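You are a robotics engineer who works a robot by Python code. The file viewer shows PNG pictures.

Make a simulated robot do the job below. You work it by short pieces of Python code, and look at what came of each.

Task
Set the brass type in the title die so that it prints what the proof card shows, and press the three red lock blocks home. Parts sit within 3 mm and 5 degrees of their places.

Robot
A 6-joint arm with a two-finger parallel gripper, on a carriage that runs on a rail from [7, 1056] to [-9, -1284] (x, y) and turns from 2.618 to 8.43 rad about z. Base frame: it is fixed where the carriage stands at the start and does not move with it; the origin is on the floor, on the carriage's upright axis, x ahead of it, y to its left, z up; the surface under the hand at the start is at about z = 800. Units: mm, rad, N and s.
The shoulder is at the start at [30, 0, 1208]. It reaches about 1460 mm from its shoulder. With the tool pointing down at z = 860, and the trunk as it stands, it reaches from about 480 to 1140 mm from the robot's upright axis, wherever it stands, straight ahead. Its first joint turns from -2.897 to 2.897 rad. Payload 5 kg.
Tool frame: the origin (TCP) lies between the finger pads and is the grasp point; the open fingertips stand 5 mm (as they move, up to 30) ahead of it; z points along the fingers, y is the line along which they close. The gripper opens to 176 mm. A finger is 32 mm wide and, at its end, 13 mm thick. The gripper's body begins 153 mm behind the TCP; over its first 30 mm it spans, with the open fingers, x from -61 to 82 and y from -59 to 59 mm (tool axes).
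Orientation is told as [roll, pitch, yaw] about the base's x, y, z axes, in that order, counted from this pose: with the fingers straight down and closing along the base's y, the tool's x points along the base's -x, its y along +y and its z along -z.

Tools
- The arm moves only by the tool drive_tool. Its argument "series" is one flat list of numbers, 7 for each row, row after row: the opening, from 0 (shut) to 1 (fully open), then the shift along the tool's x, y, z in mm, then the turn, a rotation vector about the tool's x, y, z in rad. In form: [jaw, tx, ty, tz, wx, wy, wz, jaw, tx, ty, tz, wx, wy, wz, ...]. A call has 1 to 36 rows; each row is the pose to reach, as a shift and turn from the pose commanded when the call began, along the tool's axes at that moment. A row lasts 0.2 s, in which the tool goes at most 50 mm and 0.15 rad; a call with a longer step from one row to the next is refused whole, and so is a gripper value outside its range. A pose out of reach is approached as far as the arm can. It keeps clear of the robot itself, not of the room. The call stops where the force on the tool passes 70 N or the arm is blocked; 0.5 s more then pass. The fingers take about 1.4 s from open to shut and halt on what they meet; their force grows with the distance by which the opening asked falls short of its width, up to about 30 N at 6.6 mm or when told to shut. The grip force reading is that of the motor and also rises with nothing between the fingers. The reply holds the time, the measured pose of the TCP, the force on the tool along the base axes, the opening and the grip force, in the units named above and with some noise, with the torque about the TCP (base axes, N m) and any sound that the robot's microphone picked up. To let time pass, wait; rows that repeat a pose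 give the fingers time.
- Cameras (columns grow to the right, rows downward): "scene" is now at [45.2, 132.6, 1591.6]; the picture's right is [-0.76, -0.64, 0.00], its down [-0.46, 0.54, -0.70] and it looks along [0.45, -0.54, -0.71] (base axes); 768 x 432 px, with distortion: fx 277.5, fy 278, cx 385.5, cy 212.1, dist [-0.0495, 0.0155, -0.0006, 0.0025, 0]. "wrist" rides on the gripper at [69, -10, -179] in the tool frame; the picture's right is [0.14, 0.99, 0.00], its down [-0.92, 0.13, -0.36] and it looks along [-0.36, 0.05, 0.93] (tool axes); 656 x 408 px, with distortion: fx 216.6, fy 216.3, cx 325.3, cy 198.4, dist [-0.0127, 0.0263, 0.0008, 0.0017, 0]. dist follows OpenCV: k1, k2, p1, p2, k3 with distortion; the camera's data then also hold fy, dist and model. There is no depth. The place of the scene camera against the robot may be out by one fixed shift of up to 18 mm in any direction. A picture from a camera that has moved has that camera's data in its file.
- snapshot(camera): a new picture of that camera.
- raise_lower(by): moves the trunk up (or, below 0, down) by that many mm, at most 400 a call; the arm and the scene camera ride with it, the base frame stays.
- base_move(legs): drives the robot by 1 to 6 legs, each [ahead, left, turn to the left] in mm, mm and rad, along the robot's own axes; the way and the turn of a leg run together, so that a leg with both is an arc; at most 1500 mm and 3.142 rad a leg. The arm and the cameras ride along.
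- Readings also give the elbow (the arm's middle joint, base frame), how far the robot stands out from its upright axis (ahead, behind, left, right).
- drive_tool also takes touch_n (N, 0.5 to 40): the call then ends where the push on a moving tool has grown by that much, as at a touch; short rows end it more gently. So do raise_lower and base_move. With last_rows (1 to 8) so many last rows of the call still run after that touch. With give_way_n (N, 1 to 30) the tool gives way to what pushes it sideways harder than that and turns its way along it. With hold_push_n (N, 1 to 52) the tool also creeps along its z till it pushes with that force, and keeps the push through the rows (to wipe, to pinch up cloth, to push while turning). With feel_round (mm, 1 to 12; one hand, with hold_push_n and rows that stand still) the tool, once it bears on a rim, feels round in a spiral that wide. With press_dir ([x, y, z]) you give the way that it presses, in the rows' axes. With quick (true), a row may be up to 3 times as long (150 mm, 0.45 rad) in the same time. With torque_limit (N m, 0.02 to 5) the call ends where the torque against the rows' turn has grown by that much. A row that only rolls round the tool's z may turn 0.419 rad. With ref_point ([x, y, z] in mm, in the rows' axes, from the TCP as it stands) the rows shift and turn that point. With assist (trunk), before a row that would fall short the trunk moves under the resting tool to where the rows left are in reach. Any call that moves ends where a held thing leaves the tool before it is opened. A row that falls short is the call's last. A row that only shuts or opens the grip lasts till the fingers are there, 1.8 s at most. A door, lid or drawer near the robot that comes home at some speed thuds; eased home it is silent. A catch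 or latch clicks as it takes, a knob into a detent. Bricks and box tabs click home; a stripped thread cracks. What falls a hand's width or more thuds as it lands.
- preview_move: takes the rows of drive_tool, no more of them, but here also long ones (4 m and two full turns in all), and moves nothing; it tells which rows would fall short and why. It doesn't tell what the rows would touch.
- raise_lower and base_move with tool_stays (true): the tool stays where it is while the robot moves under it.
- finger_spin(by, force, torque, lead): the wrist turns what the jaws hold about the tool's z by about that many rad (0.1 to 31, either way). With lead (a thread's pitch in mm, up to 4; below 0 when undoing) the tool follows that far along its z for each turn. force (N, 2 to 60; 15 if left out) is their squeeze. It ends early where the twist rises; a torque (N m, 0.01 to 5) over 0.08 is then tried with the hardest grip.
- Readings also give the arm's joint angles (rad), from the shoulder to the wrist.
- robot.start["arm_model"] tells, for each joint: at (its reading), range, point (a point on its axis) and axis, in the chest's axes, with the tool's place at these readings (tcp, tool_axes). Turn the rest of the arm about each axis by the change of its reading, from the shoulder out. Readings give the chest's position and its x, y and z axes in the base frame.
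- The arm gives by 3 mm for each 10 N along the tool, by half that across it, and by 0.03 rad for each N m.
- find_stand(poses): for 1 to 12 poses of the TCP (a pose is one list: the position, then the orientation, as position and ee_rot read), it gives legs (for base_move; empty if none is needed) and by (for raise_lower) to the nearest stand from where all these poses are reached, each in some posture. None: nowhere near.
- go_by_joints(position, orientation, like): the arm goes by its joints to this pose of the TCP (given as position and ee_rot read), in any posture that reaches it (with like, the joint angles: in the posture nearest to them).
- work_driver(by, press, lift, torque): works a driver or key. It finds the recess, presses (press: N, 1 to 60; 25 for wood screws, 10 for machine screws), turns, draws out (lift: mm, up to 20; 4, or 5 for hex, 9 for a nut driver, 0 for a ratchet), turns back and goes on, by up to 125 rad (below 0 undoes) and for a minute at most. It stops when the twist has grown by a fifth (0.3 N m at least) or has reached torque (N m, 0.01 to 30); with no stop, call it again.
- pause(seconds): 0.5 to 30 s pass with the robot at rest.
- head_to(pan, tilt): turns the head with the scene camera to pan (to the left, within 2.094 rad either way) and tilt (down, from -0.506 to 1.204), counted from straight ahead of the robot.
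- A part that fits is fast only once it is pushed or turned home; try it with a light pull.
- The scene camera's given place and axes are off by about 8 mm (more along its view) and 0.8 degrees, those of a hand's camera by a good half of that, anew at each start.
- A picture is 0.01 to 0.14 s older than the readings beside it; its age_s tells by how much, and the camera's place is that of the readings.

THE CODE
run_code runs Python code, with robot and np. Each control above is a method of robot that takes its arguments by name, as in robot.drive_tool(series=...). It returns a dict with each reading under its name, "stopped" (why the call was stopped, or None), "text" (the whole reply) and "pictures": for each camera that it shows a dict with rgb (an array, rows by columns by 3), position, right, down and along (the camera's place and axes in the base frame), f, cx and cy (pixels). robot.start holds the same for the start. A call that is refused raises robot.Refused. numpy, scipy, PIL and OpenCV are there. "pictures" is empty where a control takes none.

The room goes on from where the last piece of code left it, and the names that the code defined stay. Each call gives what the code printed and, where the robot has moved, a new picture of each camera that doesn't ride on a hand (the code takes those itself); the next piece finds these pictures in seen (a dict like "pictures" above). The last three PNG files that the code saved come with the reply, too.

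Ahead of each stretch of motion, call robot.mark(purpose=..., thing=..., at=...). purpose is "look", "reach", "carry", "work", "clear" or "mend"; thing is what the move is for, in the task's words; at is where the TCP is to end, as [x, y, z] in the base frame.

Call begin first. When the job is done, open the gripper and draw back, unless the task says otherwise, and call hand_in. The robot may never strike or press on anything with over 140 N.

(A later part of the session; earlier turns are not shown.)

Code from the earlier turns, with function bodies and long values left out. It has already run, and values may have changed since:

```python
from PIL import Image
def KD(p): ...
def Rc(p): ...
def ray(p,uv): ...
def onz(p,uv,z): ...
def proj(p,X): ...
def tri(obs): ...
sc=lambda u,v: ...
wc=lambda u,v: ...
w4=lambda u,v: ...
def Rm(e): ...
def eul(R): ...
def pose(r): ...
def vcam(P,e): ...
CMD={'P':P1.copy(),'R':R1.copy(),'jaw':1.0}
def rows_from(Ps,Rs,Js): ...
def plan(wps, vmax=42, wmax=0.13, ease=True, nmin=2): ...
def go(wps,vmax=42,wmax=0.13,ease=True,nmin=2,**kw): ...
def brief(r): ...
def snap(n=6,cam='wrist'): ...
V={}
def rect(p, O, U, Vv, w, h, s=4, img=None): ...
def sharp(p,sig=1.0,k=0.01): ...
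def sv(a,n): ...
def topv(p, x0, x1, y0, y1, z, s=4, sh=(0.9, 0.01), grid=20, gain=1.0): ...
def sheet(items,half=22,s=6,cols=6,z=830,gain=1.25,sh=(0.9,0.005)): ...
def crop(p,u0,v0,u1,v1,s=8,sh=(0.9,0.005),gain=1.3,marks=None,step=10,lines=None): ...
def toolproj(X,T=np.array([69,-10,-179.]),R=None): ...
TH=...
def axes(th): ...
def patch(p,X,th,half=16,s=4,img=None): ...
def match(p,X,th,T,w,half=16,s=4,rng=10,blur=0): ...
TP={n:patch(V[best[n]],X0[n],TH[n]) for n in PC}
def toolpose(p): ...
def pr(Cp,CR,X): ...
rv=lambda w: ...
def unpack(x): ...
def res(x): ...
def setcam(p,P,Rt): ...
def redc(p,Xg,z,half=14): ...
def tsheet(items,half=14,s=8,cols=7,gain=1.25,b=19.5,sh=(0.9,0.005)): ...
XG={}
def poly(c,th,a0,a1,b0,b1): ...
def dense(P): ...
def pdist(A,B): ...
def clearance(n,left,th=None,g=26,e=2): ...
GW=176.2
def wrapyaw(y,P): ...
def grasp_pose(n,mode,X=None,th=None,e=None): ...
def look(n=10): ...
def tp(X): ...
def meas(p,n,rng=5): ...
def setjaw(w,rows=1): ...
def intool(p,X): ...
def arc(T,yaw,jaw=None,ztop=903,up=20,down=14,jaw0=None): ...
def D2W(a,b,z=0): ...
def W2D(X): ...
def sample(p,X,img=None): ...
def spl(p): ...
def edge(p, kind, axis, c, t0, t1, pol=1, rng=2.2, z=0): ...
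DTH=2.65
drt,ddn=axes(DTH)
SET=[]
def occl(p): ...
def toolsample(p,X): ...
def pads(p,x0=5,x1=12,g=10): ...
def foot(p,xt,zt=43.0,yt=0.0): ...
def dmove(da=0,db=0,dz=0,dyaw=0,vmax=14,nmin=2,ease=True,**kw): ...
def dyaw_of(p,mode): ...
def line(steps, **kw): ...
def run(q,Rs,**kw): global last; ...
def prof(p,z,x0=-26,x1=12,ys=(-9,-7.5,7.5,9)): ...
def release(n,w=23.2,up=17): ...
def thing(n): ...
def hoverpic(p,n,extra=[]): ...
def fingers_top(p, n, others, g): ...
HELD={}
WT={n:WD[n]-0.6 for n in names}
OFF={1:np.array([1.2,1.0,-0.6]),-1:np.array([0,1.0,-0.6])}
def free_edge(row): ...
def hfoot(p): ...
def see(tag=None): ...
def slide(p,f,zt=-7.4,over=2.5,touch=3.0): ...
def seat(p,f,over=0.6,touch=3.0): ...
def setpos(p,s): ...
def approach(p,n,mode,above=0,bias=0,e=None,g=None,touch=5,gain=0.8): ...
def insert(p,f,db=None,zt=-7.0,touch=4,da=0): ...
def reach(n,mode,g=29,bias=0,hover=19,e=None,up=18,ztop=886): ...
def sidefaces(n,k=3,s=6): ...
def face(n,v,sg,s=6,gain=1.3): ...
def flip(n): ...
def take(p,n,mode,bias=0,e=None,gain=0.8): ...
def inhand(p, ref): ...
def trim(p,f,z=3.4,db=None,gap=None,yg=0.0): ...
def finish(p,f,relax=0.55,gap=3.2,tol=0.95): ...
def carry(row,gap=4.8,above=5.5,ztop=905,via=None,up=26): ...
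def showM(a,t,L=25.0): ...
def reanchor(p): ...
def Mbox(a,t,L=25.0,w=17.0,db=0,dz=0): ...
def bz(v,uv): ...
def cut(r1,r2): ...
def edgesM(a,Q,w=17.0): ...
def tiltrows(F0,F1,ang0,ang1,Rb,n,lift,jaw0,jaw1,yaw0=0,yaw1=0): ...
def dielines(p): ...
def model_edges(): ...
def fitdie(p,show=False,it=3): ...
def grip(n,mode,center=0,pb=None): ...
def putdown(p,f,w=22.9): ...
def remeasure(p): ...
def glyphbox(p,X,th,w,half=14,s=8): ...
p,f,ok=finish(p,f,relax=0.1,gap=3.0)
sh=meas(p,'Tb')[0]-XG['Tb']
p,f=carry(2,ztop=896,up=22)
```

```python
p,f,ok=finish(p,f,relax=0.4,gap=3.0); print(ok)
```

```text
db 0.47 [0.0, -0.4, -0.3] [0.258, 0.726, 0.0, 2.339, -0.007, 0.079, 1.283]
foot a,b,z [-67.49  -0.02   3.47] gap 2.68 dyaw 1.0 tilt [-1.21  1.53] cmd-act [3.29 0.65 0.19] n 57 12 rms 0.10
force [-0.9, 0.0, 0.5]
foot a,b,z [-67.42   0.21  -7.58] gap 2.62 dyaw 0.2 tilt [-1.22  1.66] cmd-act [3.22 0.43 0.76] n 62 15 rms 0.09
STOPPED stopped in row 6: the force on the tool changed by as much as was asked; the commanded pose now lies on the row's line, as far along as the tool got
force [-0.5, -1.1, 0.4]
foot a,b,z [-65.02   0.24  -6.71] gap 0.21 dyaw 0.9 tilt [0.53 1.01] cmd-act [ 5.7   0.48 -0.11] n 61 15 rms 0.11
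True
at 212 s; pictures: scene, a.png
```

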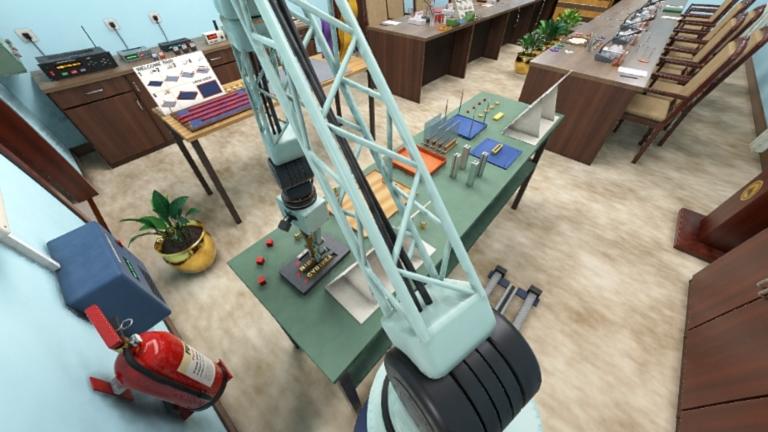

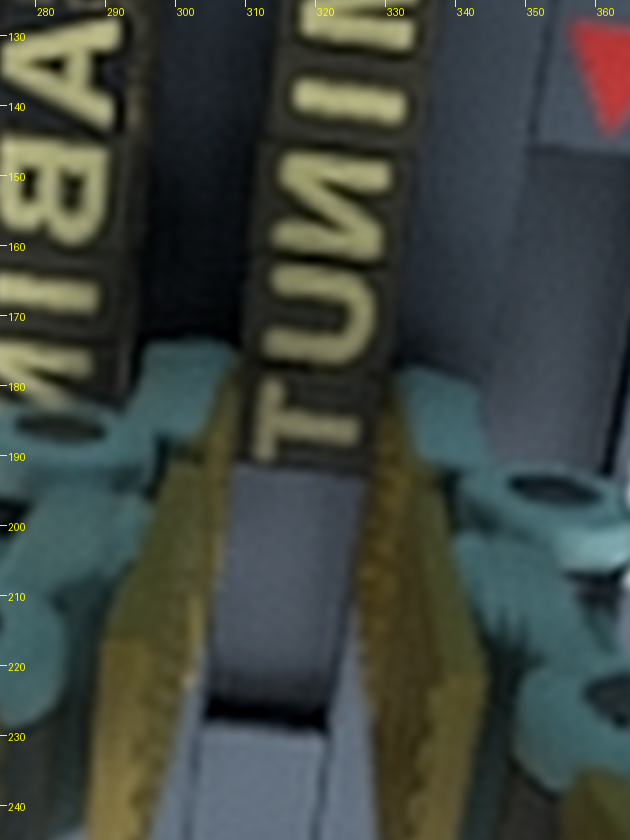

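```python
_pd=putdown
def putdown(p,f,w=22.9):
    p=_pd(p,f,w); z=CMD['P'][2]
    CMD['P']=p['P']+drt*0.3+ddn*0.3; CMD['P'][2]=(z+p['P'][2])/2 if abs(z-p['P'][2])<1.5 else p['P'][2]
    return p
p=putdown(p,f); print([ (s['n'],np.round(setpos(p,s),2)) for s in SET if s['row']==2])
ROFF=np.array([1.0,1.2,0.0])
p=reach('Eb',1,e=2.4); hoverpic(p,'Eb',['S'])
```

```text
force [0.6, 0.5, -0.3]
open 23.2 [0.0, 0.1, -0.7]
set Tb a -65.06 b 0.10 c 0.92 tips [-75.04  36.1    4.27]
[('M', array([-8.48,  0.48,  0.86])), ('Ib', array([-22.65,   0.35,   0.98])), ('Na', array([-35.82,  -0.29,   0.98])), ('U', array([-50.48,   0.14,   0.96])), ('Tb', array([-65.06,   0.1 ,   0.92]))]
{'t': 215.6, 'position': [686.1, -740.8, 868.1], 'ee_rot': [-0.002, 0.005, -1.472], 'contact_force': [0.7, 0.0, 0.0], 'grip_width': 29.1, 'grip_force': 0.0, 'stopped': None} [0.485, 0.831, 0.0, 1.895, 0.01, 0.419, 0.984]
seen Eb [1.51 0.67] 0.9 in tool [-13.36   0.65  38.08] yaw err 0.28 cmd-act [ 1.78 -0.56 -0.2 ]
at 216 s; pictures: scene, b.png, a.png
```

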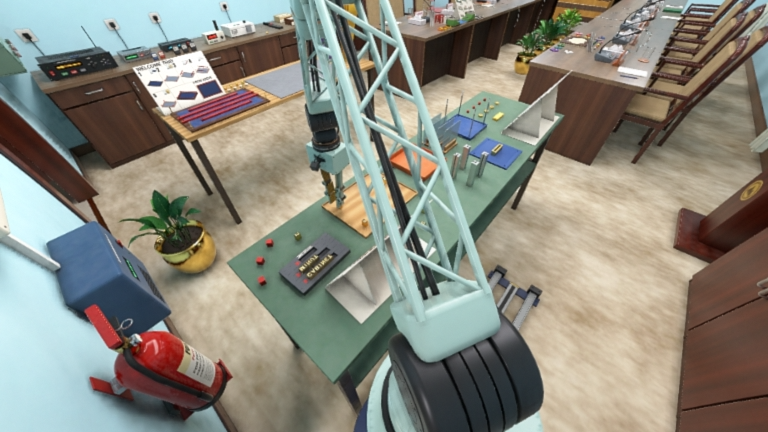

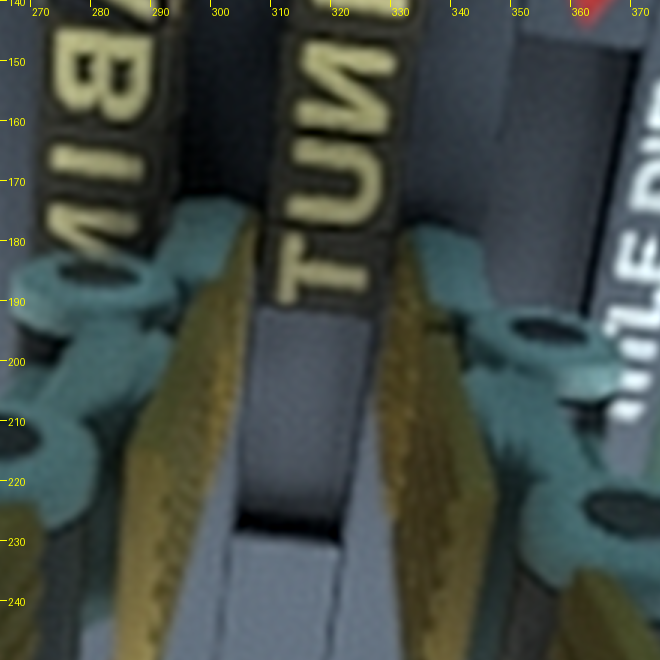

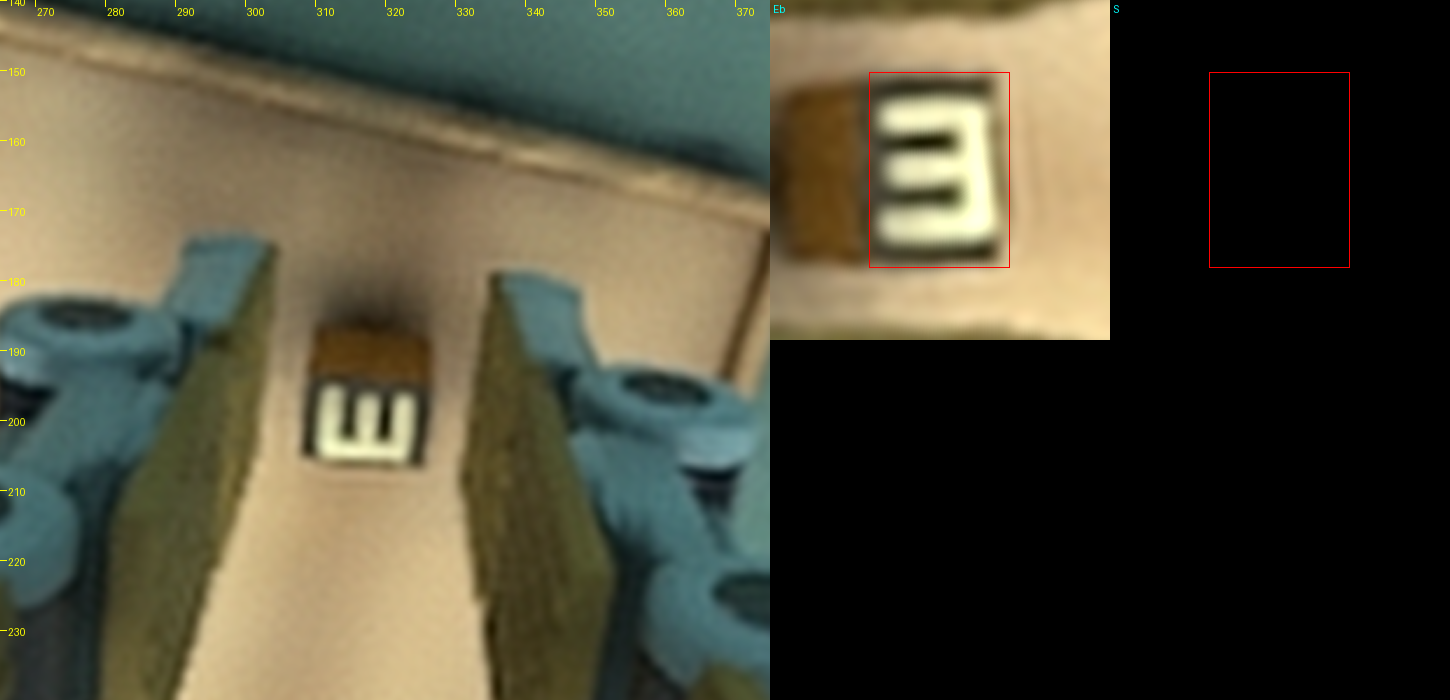

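```python
TH['Eb']=188
p=take(p,'Eb',1,e=2.4)
OFF[1]=np.array([0.3,0.3,0.0]); OFF[-1]=np.array([0.5,0.5,0.0])
p,f=carry(2,ztop=896,up=22)
remeasure(p); f=hfoot(p); f[1]-=36
```

```text
{'t': 216.9, 'position': [686.8, -741.9, 848.9], 'ee_rot': [0.0, 0.003, -1.435], 'contact_force': [0.3, 0.4, -0.2], 'grip_width': 29.1, 'grip_force': 0.1, 'stopped': None} [0.487, 0.857, 0.0, 1.892, 0.009, 0.396, 0.949]
in tool [-11.    -0.43  20.02] 0.9
{'t': 217.9, 'position': [686.7, -741.8, 848.4], 'ee_rot': [0.0, 0.003, -1.435], 'contact_force': [0.4, 0.2, 0.3], 'grip_width': 20.1, 'grip_force': 30.0, 'stopped': None} [0.487, 0.857, 0.0, 1.892, 0.009, 0.394, 0.948]
held Eb [-10.95   0.1   19.08] 0.85 [19.51 18.19 18.6  20.02]
{'t': 223.6, 'position': [558.2, -555.1, 868.3], 'ee_rot': [0.001, -0.002, 1.612], 'contact_force': [-0.8, -0.2, -0.1], 'grip_width': 20.1, 'grip_force': 29.5, 'stopped': None} [0.29, 0.724, 0.0, 2.323, 0.028, 0.098, -1.922]
foot a,b,z [-83.07  -0.03   5.26] gap 4.13 dyaw 5.3 tilt [ 2.3  -3.06] cmd-act [-0.23  0.29  0.28] n 54 20 rms 0.11
in hand [-10.83   0.07  19.08] 0.95
at 224 s; pictures: scene, b.png
```

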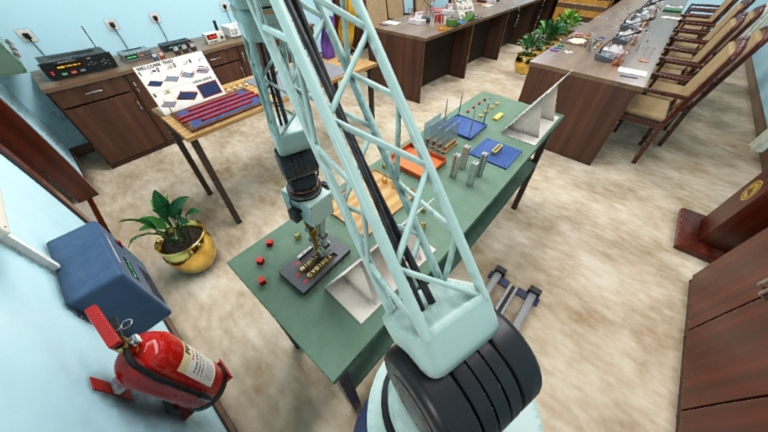

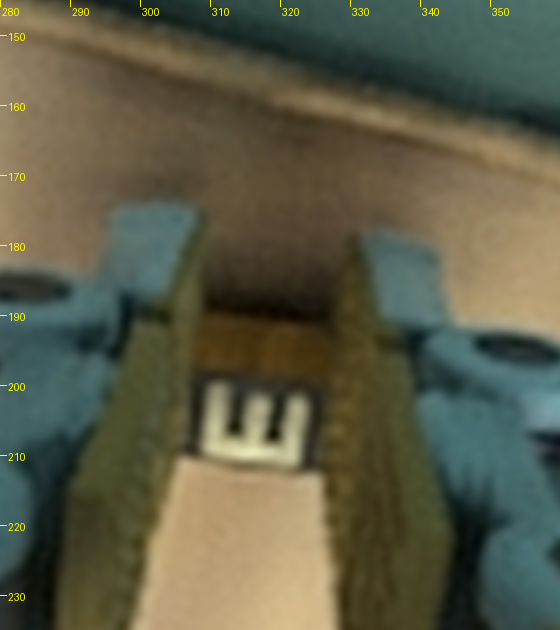

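```python
def finish(p,f,relax=0.2,gap=3.0,tol=0.95):
    if abs(f[1])>0.3 or HELD['edge']-f[0]-WT[HELD['n']]/2<2:
        p,f=trim(p,f,db=-f[1]-relax,z=3.5,gap=gap)
    if abs(f[1])>tol:
        p,f=trim(p,f,db=-f[1]*0.75,z=3.3)
        if abs(f[1])>tol: return p,f,False
    p,f,r=insert(p,f,touch=5,da=max(0,HELD['edge']-f[0]-WT[HELD['n']]/2-3.0))
    if r['stopped'] or f[2]>-5: return p,f,False
    p,f,r=slide(p,f)
    sv(crop(p,275,125,365,245,7),'a.png')
    return p,f,bool(r['stopped'])
p,f,ok=finish(p,f); print(ok)
V['cur']=p
a=sidefaces('S',5,7)
b=tsheet([('S '+v,V[v],meas(V[v],'S')[0],TH['S'],14) for v in('hM','gM','drop','pC','cur')],half=14,s=10,cols=5,gain=1.2)
Wd=max(a.shape[1],b.shape[1]); pad=lambda x:np.pad(x,((0,0),(0,Wd-x.shape[1]),(0,0)))
sv(np.vstack([pad(a),pad(b)]),'c.png')
```

```text
force [0.4, -0.1, -0.9]
foot a,b,z [-81.05  -0.01  -6.17] gap 2.11 dyaw 6.8 tilt [ 4.92 -2.17] cmd-act [-1.16  0.2  -0.56] n 55 21 rms 0.12
STOPPED stopped in row 5: the force on the tool changed by as much as was asked; the commanded pose now lies on the row's line, as far along as the tool got
force [0.6, -0.7, 0.1]
foot a,b,z [-78.98   0.11  -7.51] gap 0.04 dyaw 6.1 tilt [ 3.39 -1.47] cmd-act [-0.35  0.13 -0.46] n 58 21 rms 0.11
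True
at 226 s; pictures: scene, a.png, c.png
```

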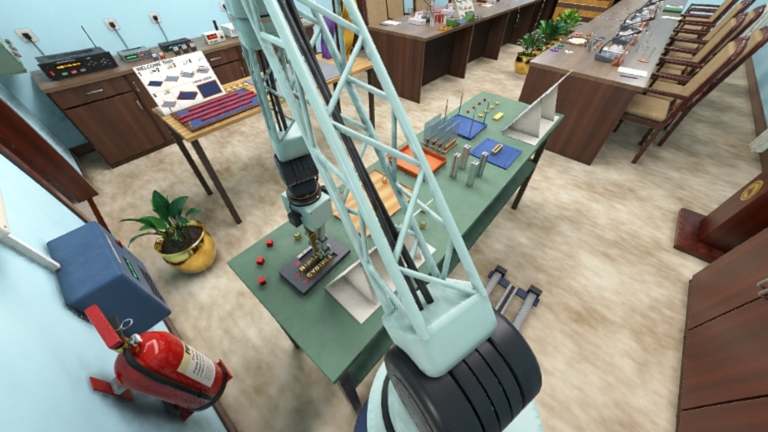

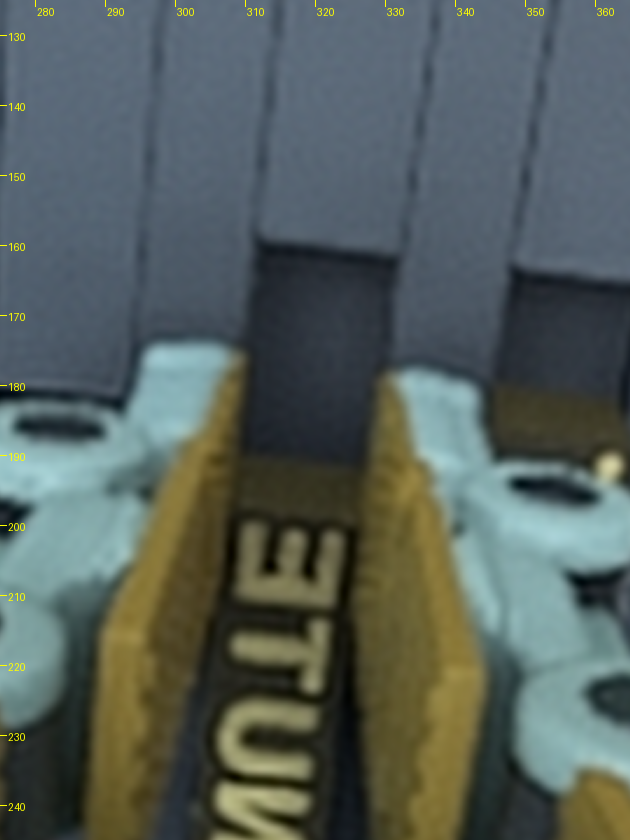

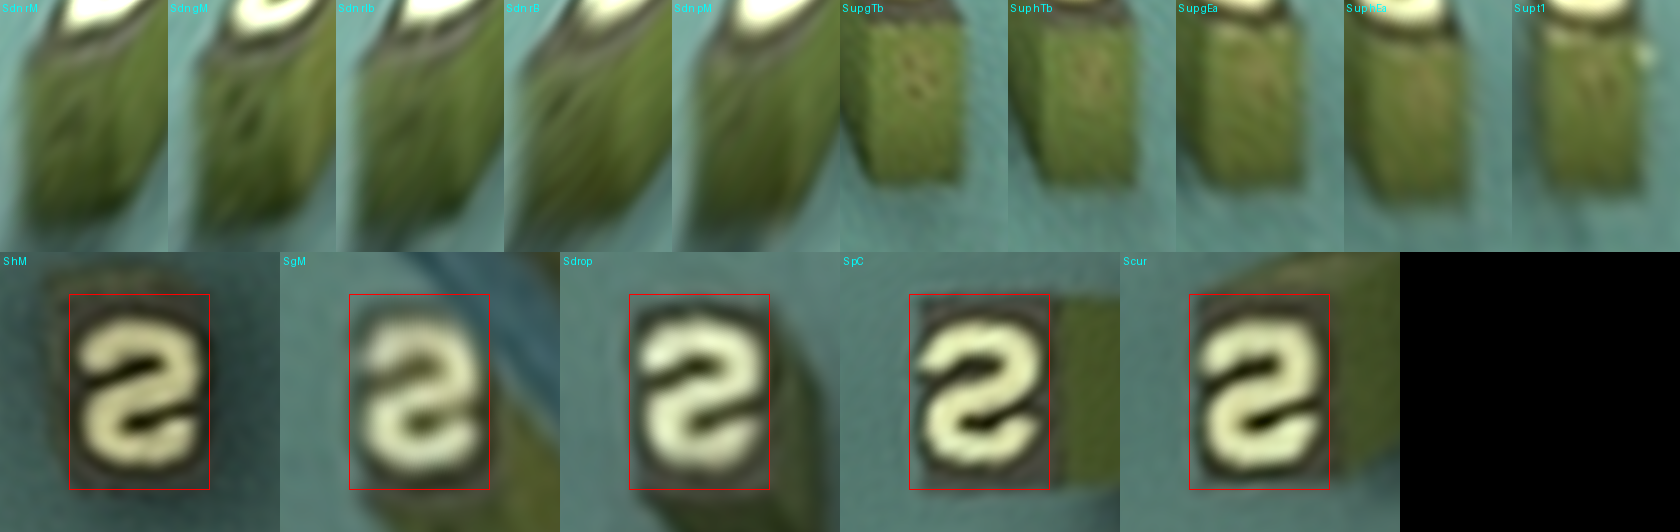

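```python
flip('S'); TH['S']-=360
p=putdown(p,f); print([ (s['n'],np.round(setpos(p,s),2)) for s in SET if s['row']==2])
ROFF=np.array([1.5,0.8,0.0])
p=reach('S',1,e=2.3,ztop=880); hoverpic(p,'S')
```

```text
force [0.1, -0.8, -1.1]
open 22.8 [-0.1, -0.2, 0.5]
set Eb a -79.62 b -0.25 c 0.96 tips [-89.08  35.4    4.45]
[('M', array([-8.78,  0.54,  0.89])), ('Ib', array([-23.06,   0.39,   0.97])), ('Na', array([-36.23,  -0.26,   0.96])), ('U', array([-50.91,   0.27,   0.95])), ('Tb', array([-65.54,   0.05,   0.98])), ('Eb', array([-79.62,  -0.25,   0.96]))]
{'t': 231.2, 'position': [678.9, -553.1, 862.8], 'ee_rot': [0.002, 0.007, 0.03], 'contact_force': [0.1, 0.0, -0.2], 'grip_width': 28.0, 'grip_force': 0.0, 'stopped': None} [0.232, 0.791, 0.0, 2.061, -0.007, 0.297, -0.248]
seen S [0.13 1.21] 0.86 in tool [-9.92  3.23 38.07] yaw err 0.22 cmd-act [-0.01  3.91 -0.14]
at 231 s; pictures: scene, b.png, a.png
```

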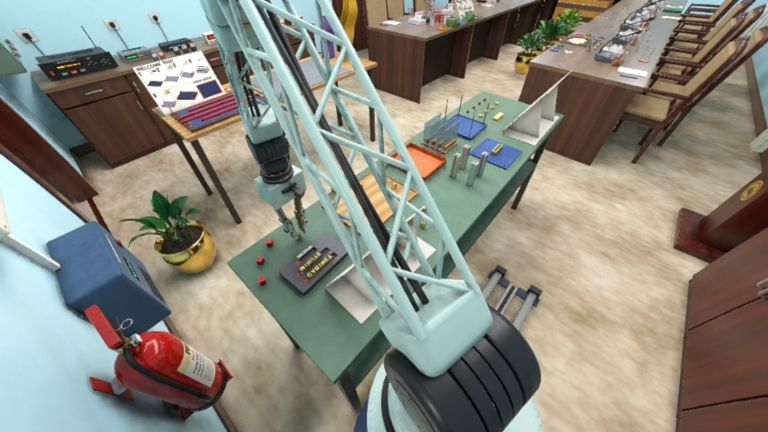

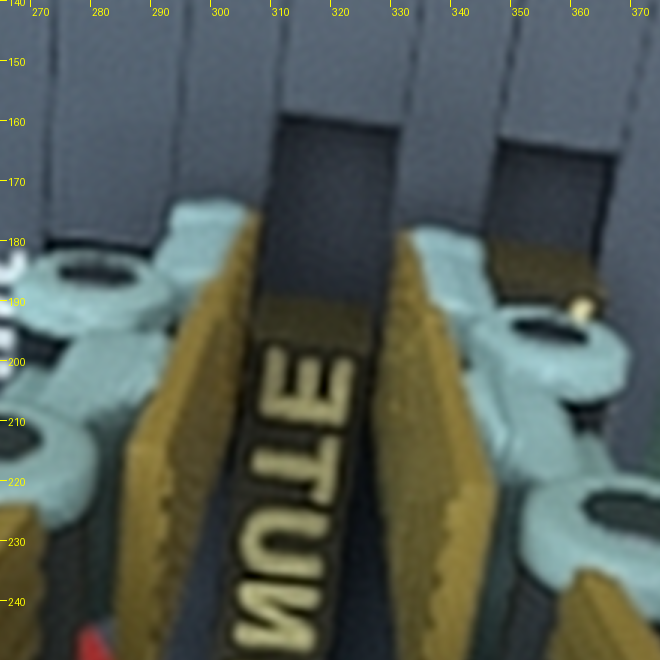

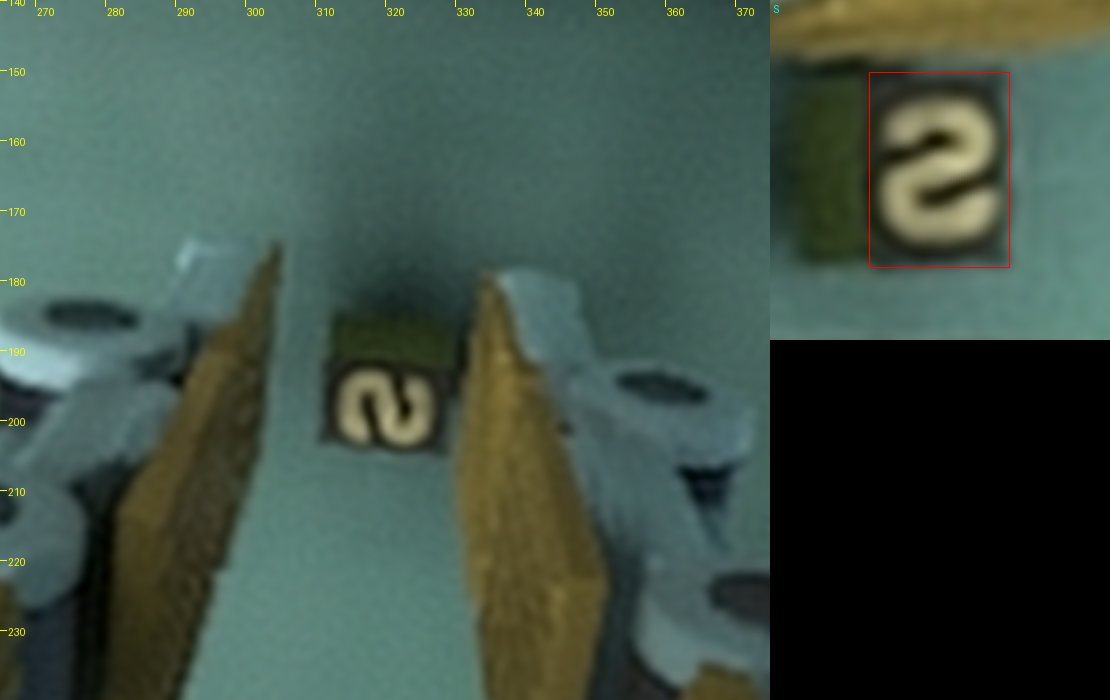

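```python
p=take(p,'S',1,e=2.3,gain=0.9)
WT['S']=14.2
OFF[1]=np.array([-0.3,0.3,0.0])
p,f=carry(2,ztop=890,up=28)
remeasure(p); f=hfoot(p); f[1]-=36
```

```text
{'t': 232.5, 'position': [676.8, -547.8, 842.6], 'ee_rot': [-0.001, 0.006, 0.034], 'contact_force': [0.3, -0.1, -0.5], 'grip_width': 28.0, 'grip_force': 0.0, 'stopped': None} [0.229, 0.817, 0.0, 2.068, -0.007, 0.262, -0.244]
in tool [-11.8   -0.41  19.11] 0.84
{'t': 233.5, 'position': [676.7, -547.8, 842.9], 'ee_rot': [-0.003, 0.006, 0.034], 'contact_force': [0.3, 0.0, 0.2], 'grip_width': 19.9, 'grip_force': 29.9, 'stopped': None} [0.229, 0.817, 0.0, 2.068, -0.009, 0.262, -0.244]
held S [-11.68  -0.04  18.88] 0.72 [19.45 18.37 18.6  19.12]
{'t': 236.9, 'position': [558.5, -572.1, 866.6], 'ee_rot': [0.002, 0.001, 1.612], 'contact_force': [-0.2, -0.4, -0.5], 'grip_width': 19.9, 'grip_force': 29.7, 'stopped': None} [0.314, 0.728, 0.0, 2.313, -0.017, 0.103, -1.901]
foot a,b,z [-98.52   0.3    4.18] gap 5.12 dyaw 4.4 tilt [5.28 1.11] cmd-act [-0.03 -0.17  1.31] n 38 10 rms 0.12
in hand [-11.75  -0.07  18.88] 0.96
at 237 s; pictures: scene, b.png
```

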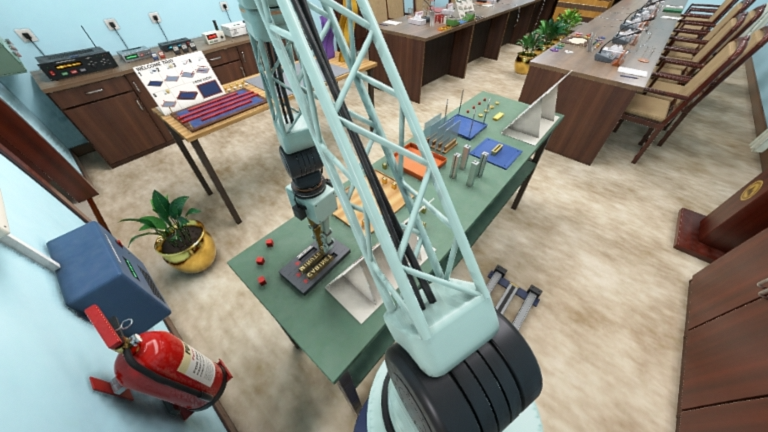

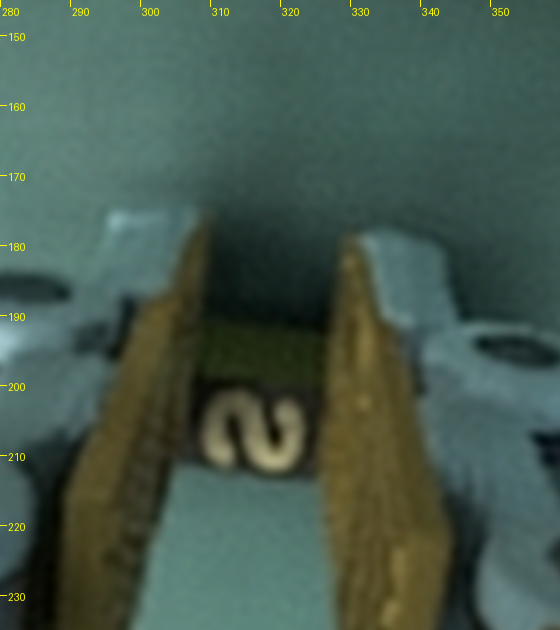

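```python
f[1]=min(f[1],0.299)
p,f,ok=finish(p,f); print(ok)
print(tri([(V['start'],wc(103,267)),(V['far'],wc(884,368))]))
for v in('t1','t2','hIb','hEb','hTb','gTa','hTa'):
    if v in V: print(v,proj(V[v],XG['2b']),proj(V[v],[326,-839,1025]))
```

```text
force [-1.0, 0.6, -0.2]
foot a,b,z [-97.34   0.31  -5.46] gap 3.94 dyaw 4.9 tilt [1.11 1.82] cmd-act [ 0.88 -0.24 -0.24] n 34 10 rms 0.12
STOPPED stopped in row 5: the force on the tool changed by as much as was asked; the commanded pose now lies on the row's line, as far along as the tool got
force [-0.3, -1.2, 0.0]
foot a,b,z [-93.77   0.28  -6.91] gap 0.37 dyaw 4.4 tilt [0.57 1.99] cmd-act [ 1.41 -0.2  -0.73] n 39 10 rms 0.13
True
(array([ 320.8 , -831.4 , 1021.14]), [array([-0. , -0.3]), array([-0.1,  0.2])])
t1 [[617.44 102.28]] [[58801.18  5803.42]]
t2 [[526.64 261.21]] [[2216.76 1451.6 ]]
hIb [[ 32.97 -11.07]] [[36117.83 27554.95]]
hEb [[ 12.49 248.04]] [[-281558.29   52578.84]]
hTb [[-180.39 -270.18]] [[9801.94 9602.9 ]]
gTa [[97.65  8.23]] [[12170.02  7750.82]]
hTa [[121.3   22.27]] [[138798.38  92059.36]]
at 240 s; pictures: scene, a.png
```

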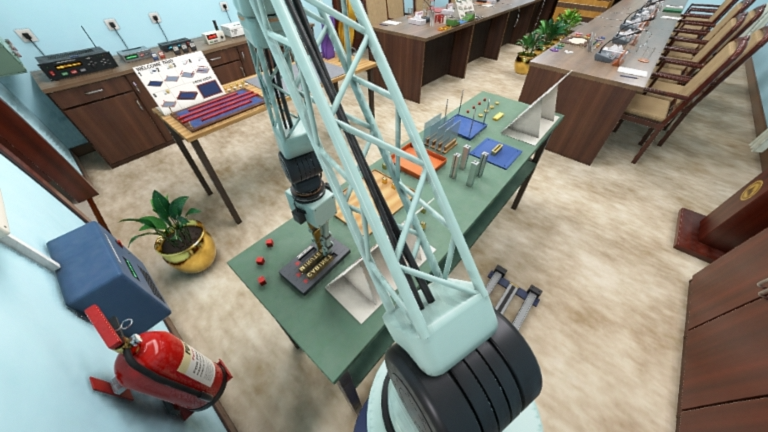

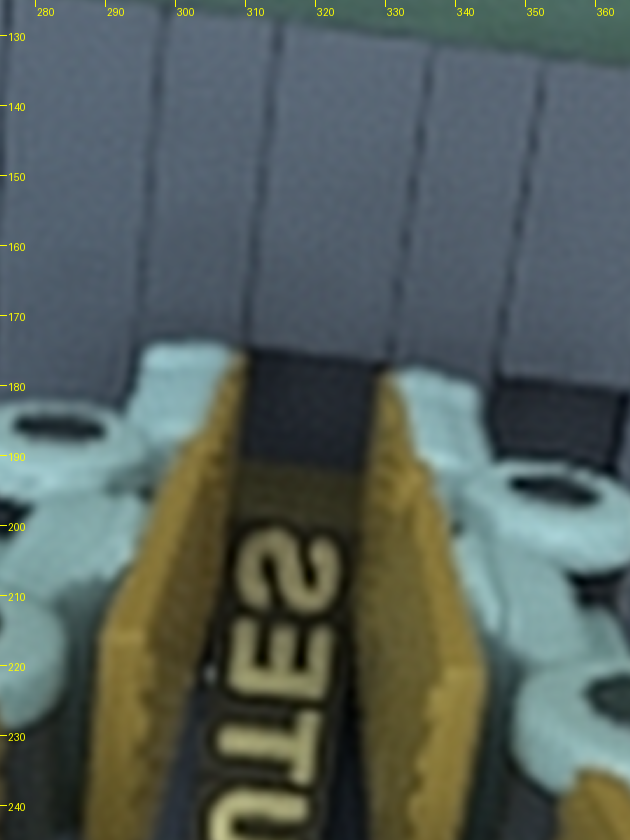

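```python
print('card foot',tri([(V['t1'],wc(1003,285)),(V['far'],wc(744,415))]), tri([(V['t1'],wc(1003,285)),(V['hIb'],wc(308,226))]))
p=putdown(p,f); print([ (s['n'],np.round(setpos(p,s),2)) for s in SET if s['row']==2])
E2B=-21.3
P,yw=grasp_pose('2b',-1,e=E2B); print(P,np.degrees(yw))
S0=CMD['P']; y0=CMD['yaw']; j0=CMD['jaw']; j=29/GW
w=[(S0[0],S0[1],S0[2]+18,y0,j0),(552,-620,888,y0,j0),(515,-800,888,yw,j),(470,-915,888,yw,j),(400,-925,888,yw,j),(P[0],P[1]-5,P[2]+36,yw,j),(P[0],P[1]-2,P[2]+27,yw,j)]
q,Rs=plan(w); print(q[:,:3].round(0).tolist()); print(robot.preview_move(series=rows_from(q[:,:3],Rs,q[:,4]))['text'])
# least room between the hand's hull and the card
c00,c01,c10=np.array([457,-837,800.]),np.array([470,-478,800.]),np.array([321,-831.4,1021.])
CARD=np.array([c00+(c01-c00)*u+(c10-c00)*v for u in np.linspace(0,1,70) for v in np.linspace(0,1,50)])
BOX=[((-20,20),(-30,30),(-10,32)),((-25,25),(-48,48),(-70,-10)),((-35,35),(-70,70),(-153,-70)),((-61,82),(-59,59),(-183,-153)),((-75,110),(-70,70),(-330,-183))]
def room(P,R):
    X=(CARD-P)@R; o=[]
    for b in BOX:
        lo=np.array([k[0] for k in b]); hi=np.array([k[1] for k in b]); o.append(np.linalg.norm(np.maximum(0,np.maximum(lo-X,X-hi)),axis=1).min())
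    return np.array(o)
print([round(room(a[:3],R).min()) for a,R in zip(q,Rs)],room(P,Rm([0,0,yw])))
```

```text
card foot (array([ 444.7 , -838.21,  803.51]), [array([-0.1,  1. ]), array([-0.5,  0. ])]) (array([ 447.01, -838.63,  804.7 ]), [array([-1.1,  0.5]), array([-1.2, -0.7])])
STOPPED stopped in row 2: the force on the tool changed by as much as was asked; the commanded pose now lies on the row's line, as far along as the tool got
force [-0.4, 0.2, 0.3]
open 23.1 [0.5, 0.4, -0.6]
set S a -93.82 b 0.19 c 0.97 tips [-105.4    36.05    4.2 ]
[('M', array([-8.75,  0.75,  0.87])), ('Ib', array([-23.22,   0.53,   0.97])), ('Na', array([-36.36,  -0.21,   0.94])), ('U', array([-51.03,   0.25,   0.94])), ('Tb', array([-65.54,   0.13,   0.98])), ('Eb', array([-79.54,  -0.15,   0.96])), ('S', array([-93.82,   0.19,   0.97]))]
[ 378.23 -896.87  843.53] 97.0
[[559.0, -567.0, 873.0], [554.0, -604.0, 887.0], [548.0, -643.0, 888.0], [542.0, -683.0, 888.0], [534.0, -722.0, 888.0], [525.0, -761.0, 888.0], [515.0, -800.0, 888.0], [505.0, -839.0, 888.0], [494.0, -878.0, 888.0], [475.0, -912.0, 888.0], [436.0, -922.0, 888.0], [396.0, -924.0, 888.0], [379.0, -904.0, 881.0], [378.0, -899.0, 871.0]]
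every row is in reach
[73, 77, 74, 69, 64, 57, 50, 43, 42, 63, 62, 45, 22, 13] [41.13 30.59 26.13  8.64  5.53]
at 242 s; pictures: scene, b.png
```

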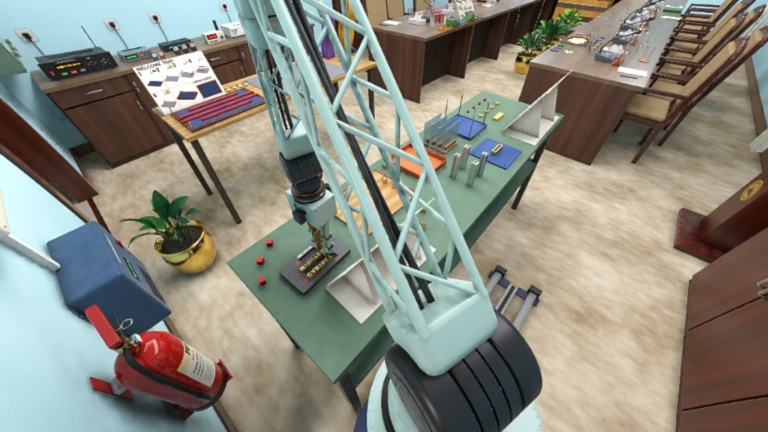

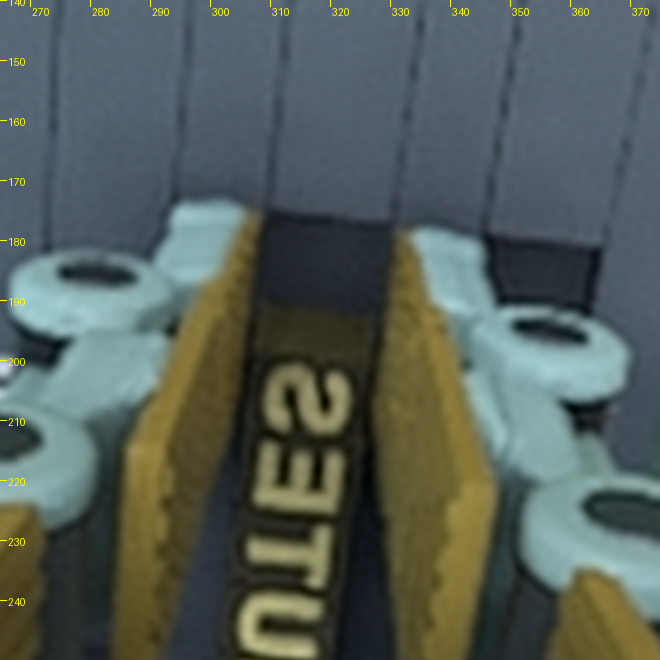

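```python
robot.mark(purpose="reach",thing="brass type 2",at=list(map(float,P)))
r=run(q,Rs); brief(r)
p=look(); V['h2b']=p; Y,c=meas(p,'2b'); print((Y-XG['2b'])[:2],c,intool(p,Y),room(p['P'],p['R']))
hoverpic(p,'2b',['2a'])
Image.fromarray(p['rgb']).resize((1312,816),Image.LANCZOS).save('w.png')
Sc=snap(8,'scene'); sv(crop(Sc,385,140,485,260,8,sh=(0.7,0.01),gain=1.1),'s.png')
```

```text
{'t': 245.0, 'position': [377.5, -900.4, 872.2], 'ee_rot': [0.001, 0.001, 1.686], 'contact_force': [0.5, -0.3, -0.2], 'grip_width': 29.2, 'grip_force': 0.0, 'stopped': None} [0.963, 0.738, 0.0, 2.206, -0.009, 0.195, -2.634]
[-0.04 -0.12] 0.87551963 [-12.85  -1.29  47.05] [40.13 34.39 30.14 12.37 33.56]
at 245 s; pictures: scene, a.png, w.png, s.png
```

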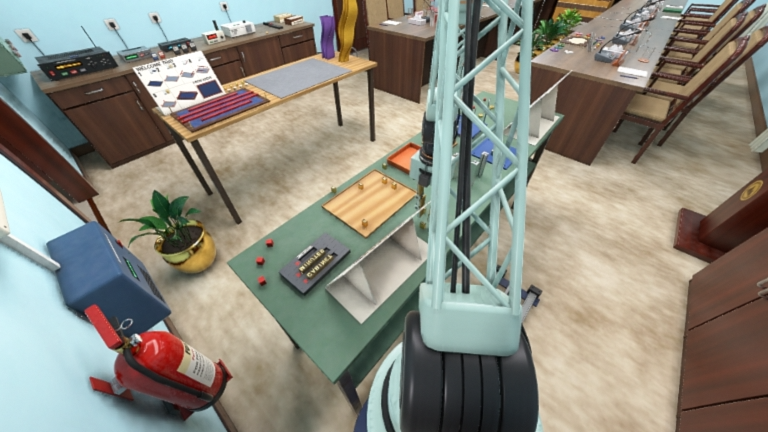

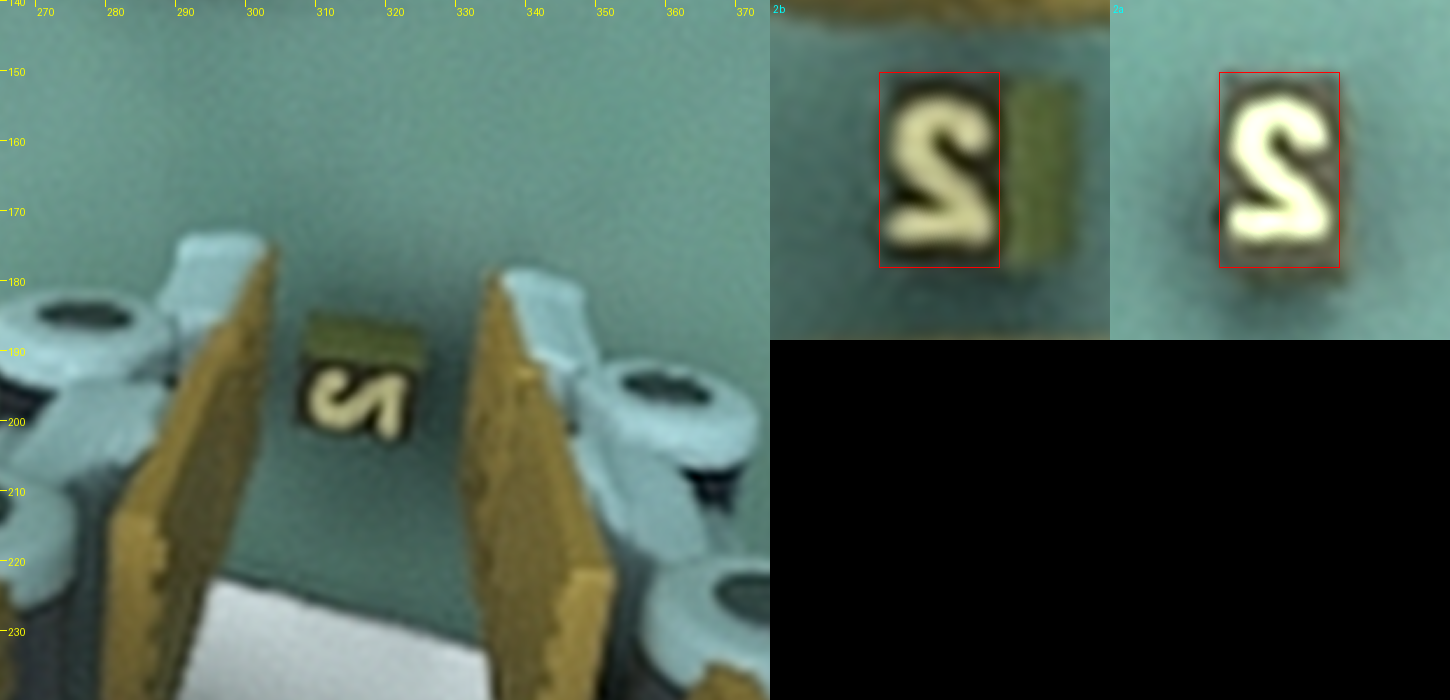

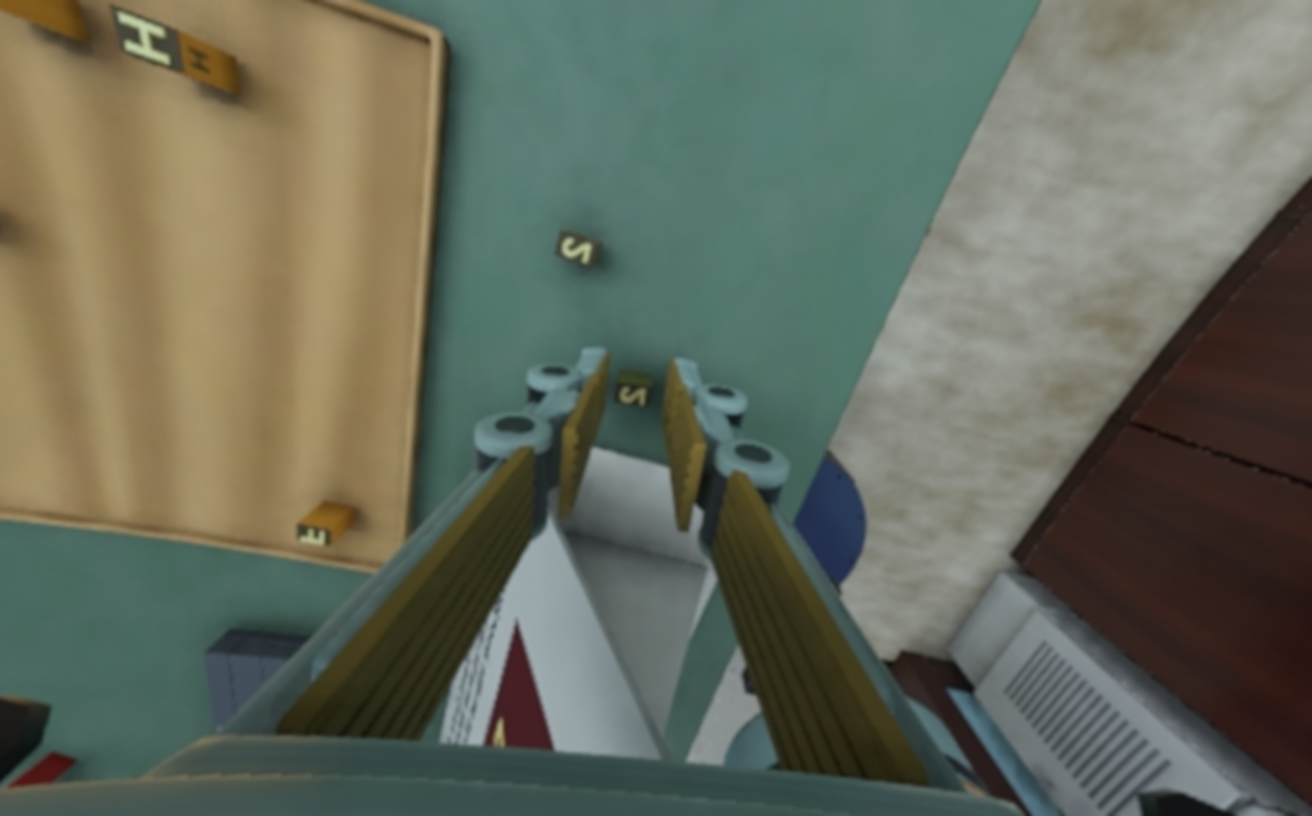

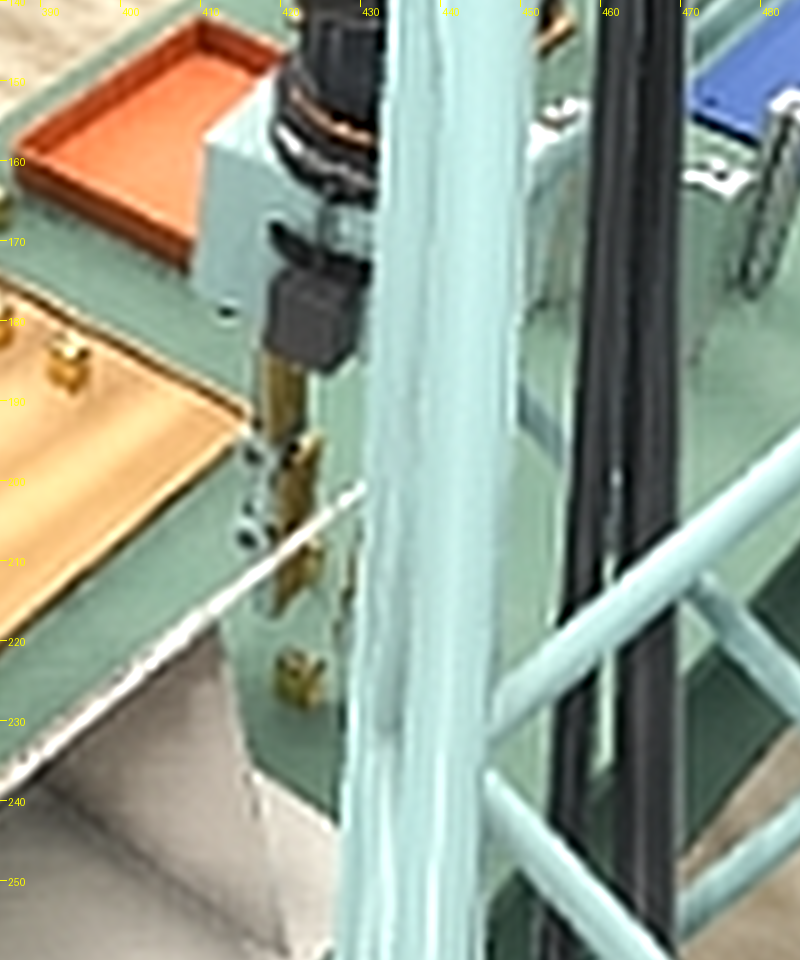

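```python
def boxlines(b,P,R,cam):
    c=np.array([[x,y,z] for x in b[0] for y in b[1] for z in b[2]],float); uv=proj(cam,P+c@R.T)
    return [[uv[i],uv[j]] for i in range(8) for j in range(i) if bin(i^j).count('1')==1]
off=np.array([0,0,0.])
L=boxlines(BOX[3],p['P'],p['R'],Sc)+boxlines(((-16,16),(-28,28),(29,30)),p['P'],p['R'],Sc)+[proj(Sc,[c10,c10+(c01-c00)*0.4]),proj(Sc,[c10,c00])]
sv(crop(Sc,385,140,485,260,8,sh=(0.7,0.01),gain=1.1,lines=L,marks=proj(Sc,[XG['2b'],XG['H']])),'s.png')
print(intool(p,c10),(c10-grasp_pose('2b',-1,e=E2B)[0])@p['R'])
```

```text
[ -72.84   48.14 -149.44] [ -71.41   49.5  -177.5 ]
at 245 s; pictures: s.png
```

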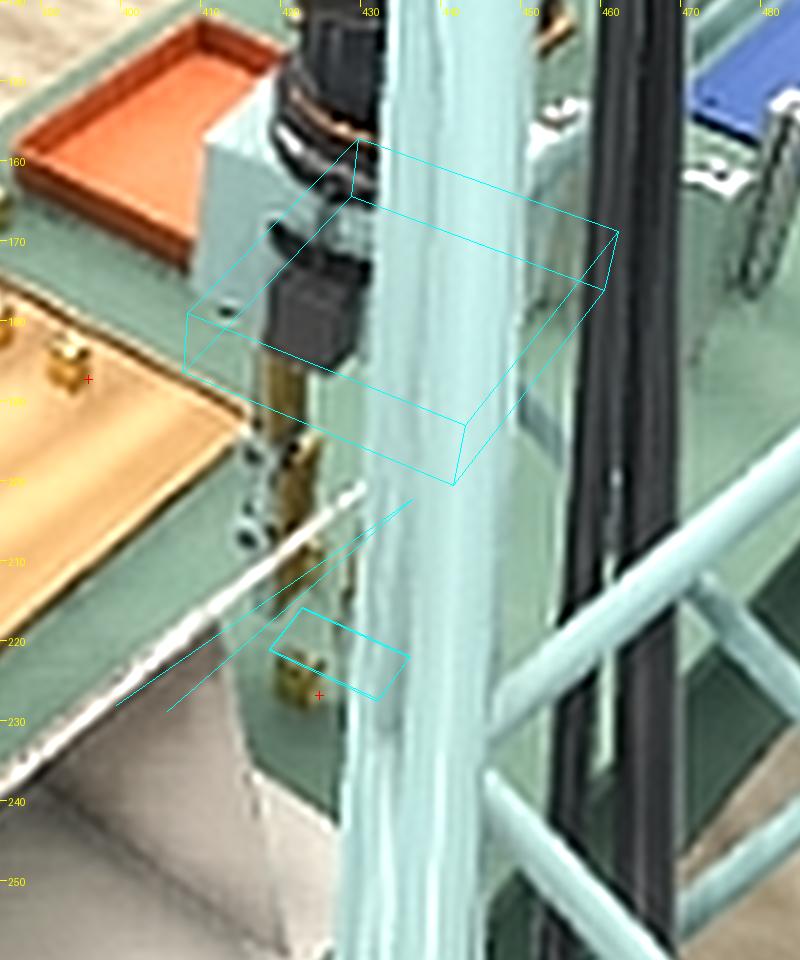

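```python
sh=meas(p,'2b')[0]-XG['2b']
Y2=glyphbox(p,XG['2a']+sh,TH['2a'],12)[0]; print(Y2-sh-XG['2a']); XG['2a']=Y2-sh; TP['2a']=TP['2b']=patch(p,Y2,TH['2a'])
p=take(p,'2b',-1,e=E2B)
for n in('2a','2b','0','6'): WT[n]=12.2
S0=CMD['P'].copy(); y0=CMD['yaw']; y1=np.radians(-90+DTH)
def via(T):
    w=[(S0[0],S0[1]-3,S0[2]+24,y0),(405,-915,892,y0),(480,-895,896,y0-0.35),(545,-770,896,y0+(y1-y0)*0.5),(T[0]-3,T[1]-45,896,y1+0.2),(T[0],T[1],T[2]+18,y1),(*T,y1)]
    q,Rs=plan(w); rm=[round(room(a[:3],R).min()) for a,R in zip(q,Rs)]; print(len(q),rm); assert min(rm)>8
    return w
OFF[-1]=np.array([0.8,0.3,0.0])
p,f=carry(3,via=via)
```

```text
[-0.75  0.87  0.  ]
{'t': 246.8, 'position': [376.8, -898.5, 845.3], 'ee_rot': [0.002, 0.0, 1.688], 'contact_force': [-0.3, 0.2, 0.1], 'grip_width': 29.2, 'grip_force': 0.0, 'stopped': None} [0.963, 0.784, 0.0, 2.206, -0.01, 0.15, -2.63]
in tool [-11.7   -1.12  20.04] 0.95
{'t': 248.1, 'position': [379.9, -897.0, 844.8], 'ee_rot': [0.002, 0.0, 1.688], 'contact_force': [-0.1, -0.7, 0.6], 'grip_width': 20.0, 'grip_force': 28.9, 'stopped': None} [0.962, 0.785, 0.0, 2.206, -0.014, 0.15, -2.627]
held 2b [-11.39  -0.13  19.64] 0.92 [19.65 20.27 18.6  20.04]
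29 [14, 41, 46, 45, 46, 49, 54, 55, 54, 59, 64, 69, 75, 81, 87, 93, 93, 94, 95, 96, 97, 98, 100, 102, 104, 106, 107, 103, 98]
{'t': 254.4, 'position': [589.3, -484.8, 868.8], 'ee_rot': [0.002, 0.005, -1.521], 'contact_force': [-0.4, 0.0, -0.3], 'grip_width': 20.0, 'grip_force': 28.5, 'stopped': None} [0.155, 0.728, 0.0, 2.29, 0.04, 0.124, 1.333]
foot a,b,z [-36.81   0.13   6.45] gap 4.51 dyaw -5.4 tilt [1.2  5.47] cmd-act [ 0.75  0.28 -1.01] n 53 8 rms 0.14
at 254 s; pictures: scene, b.png
```

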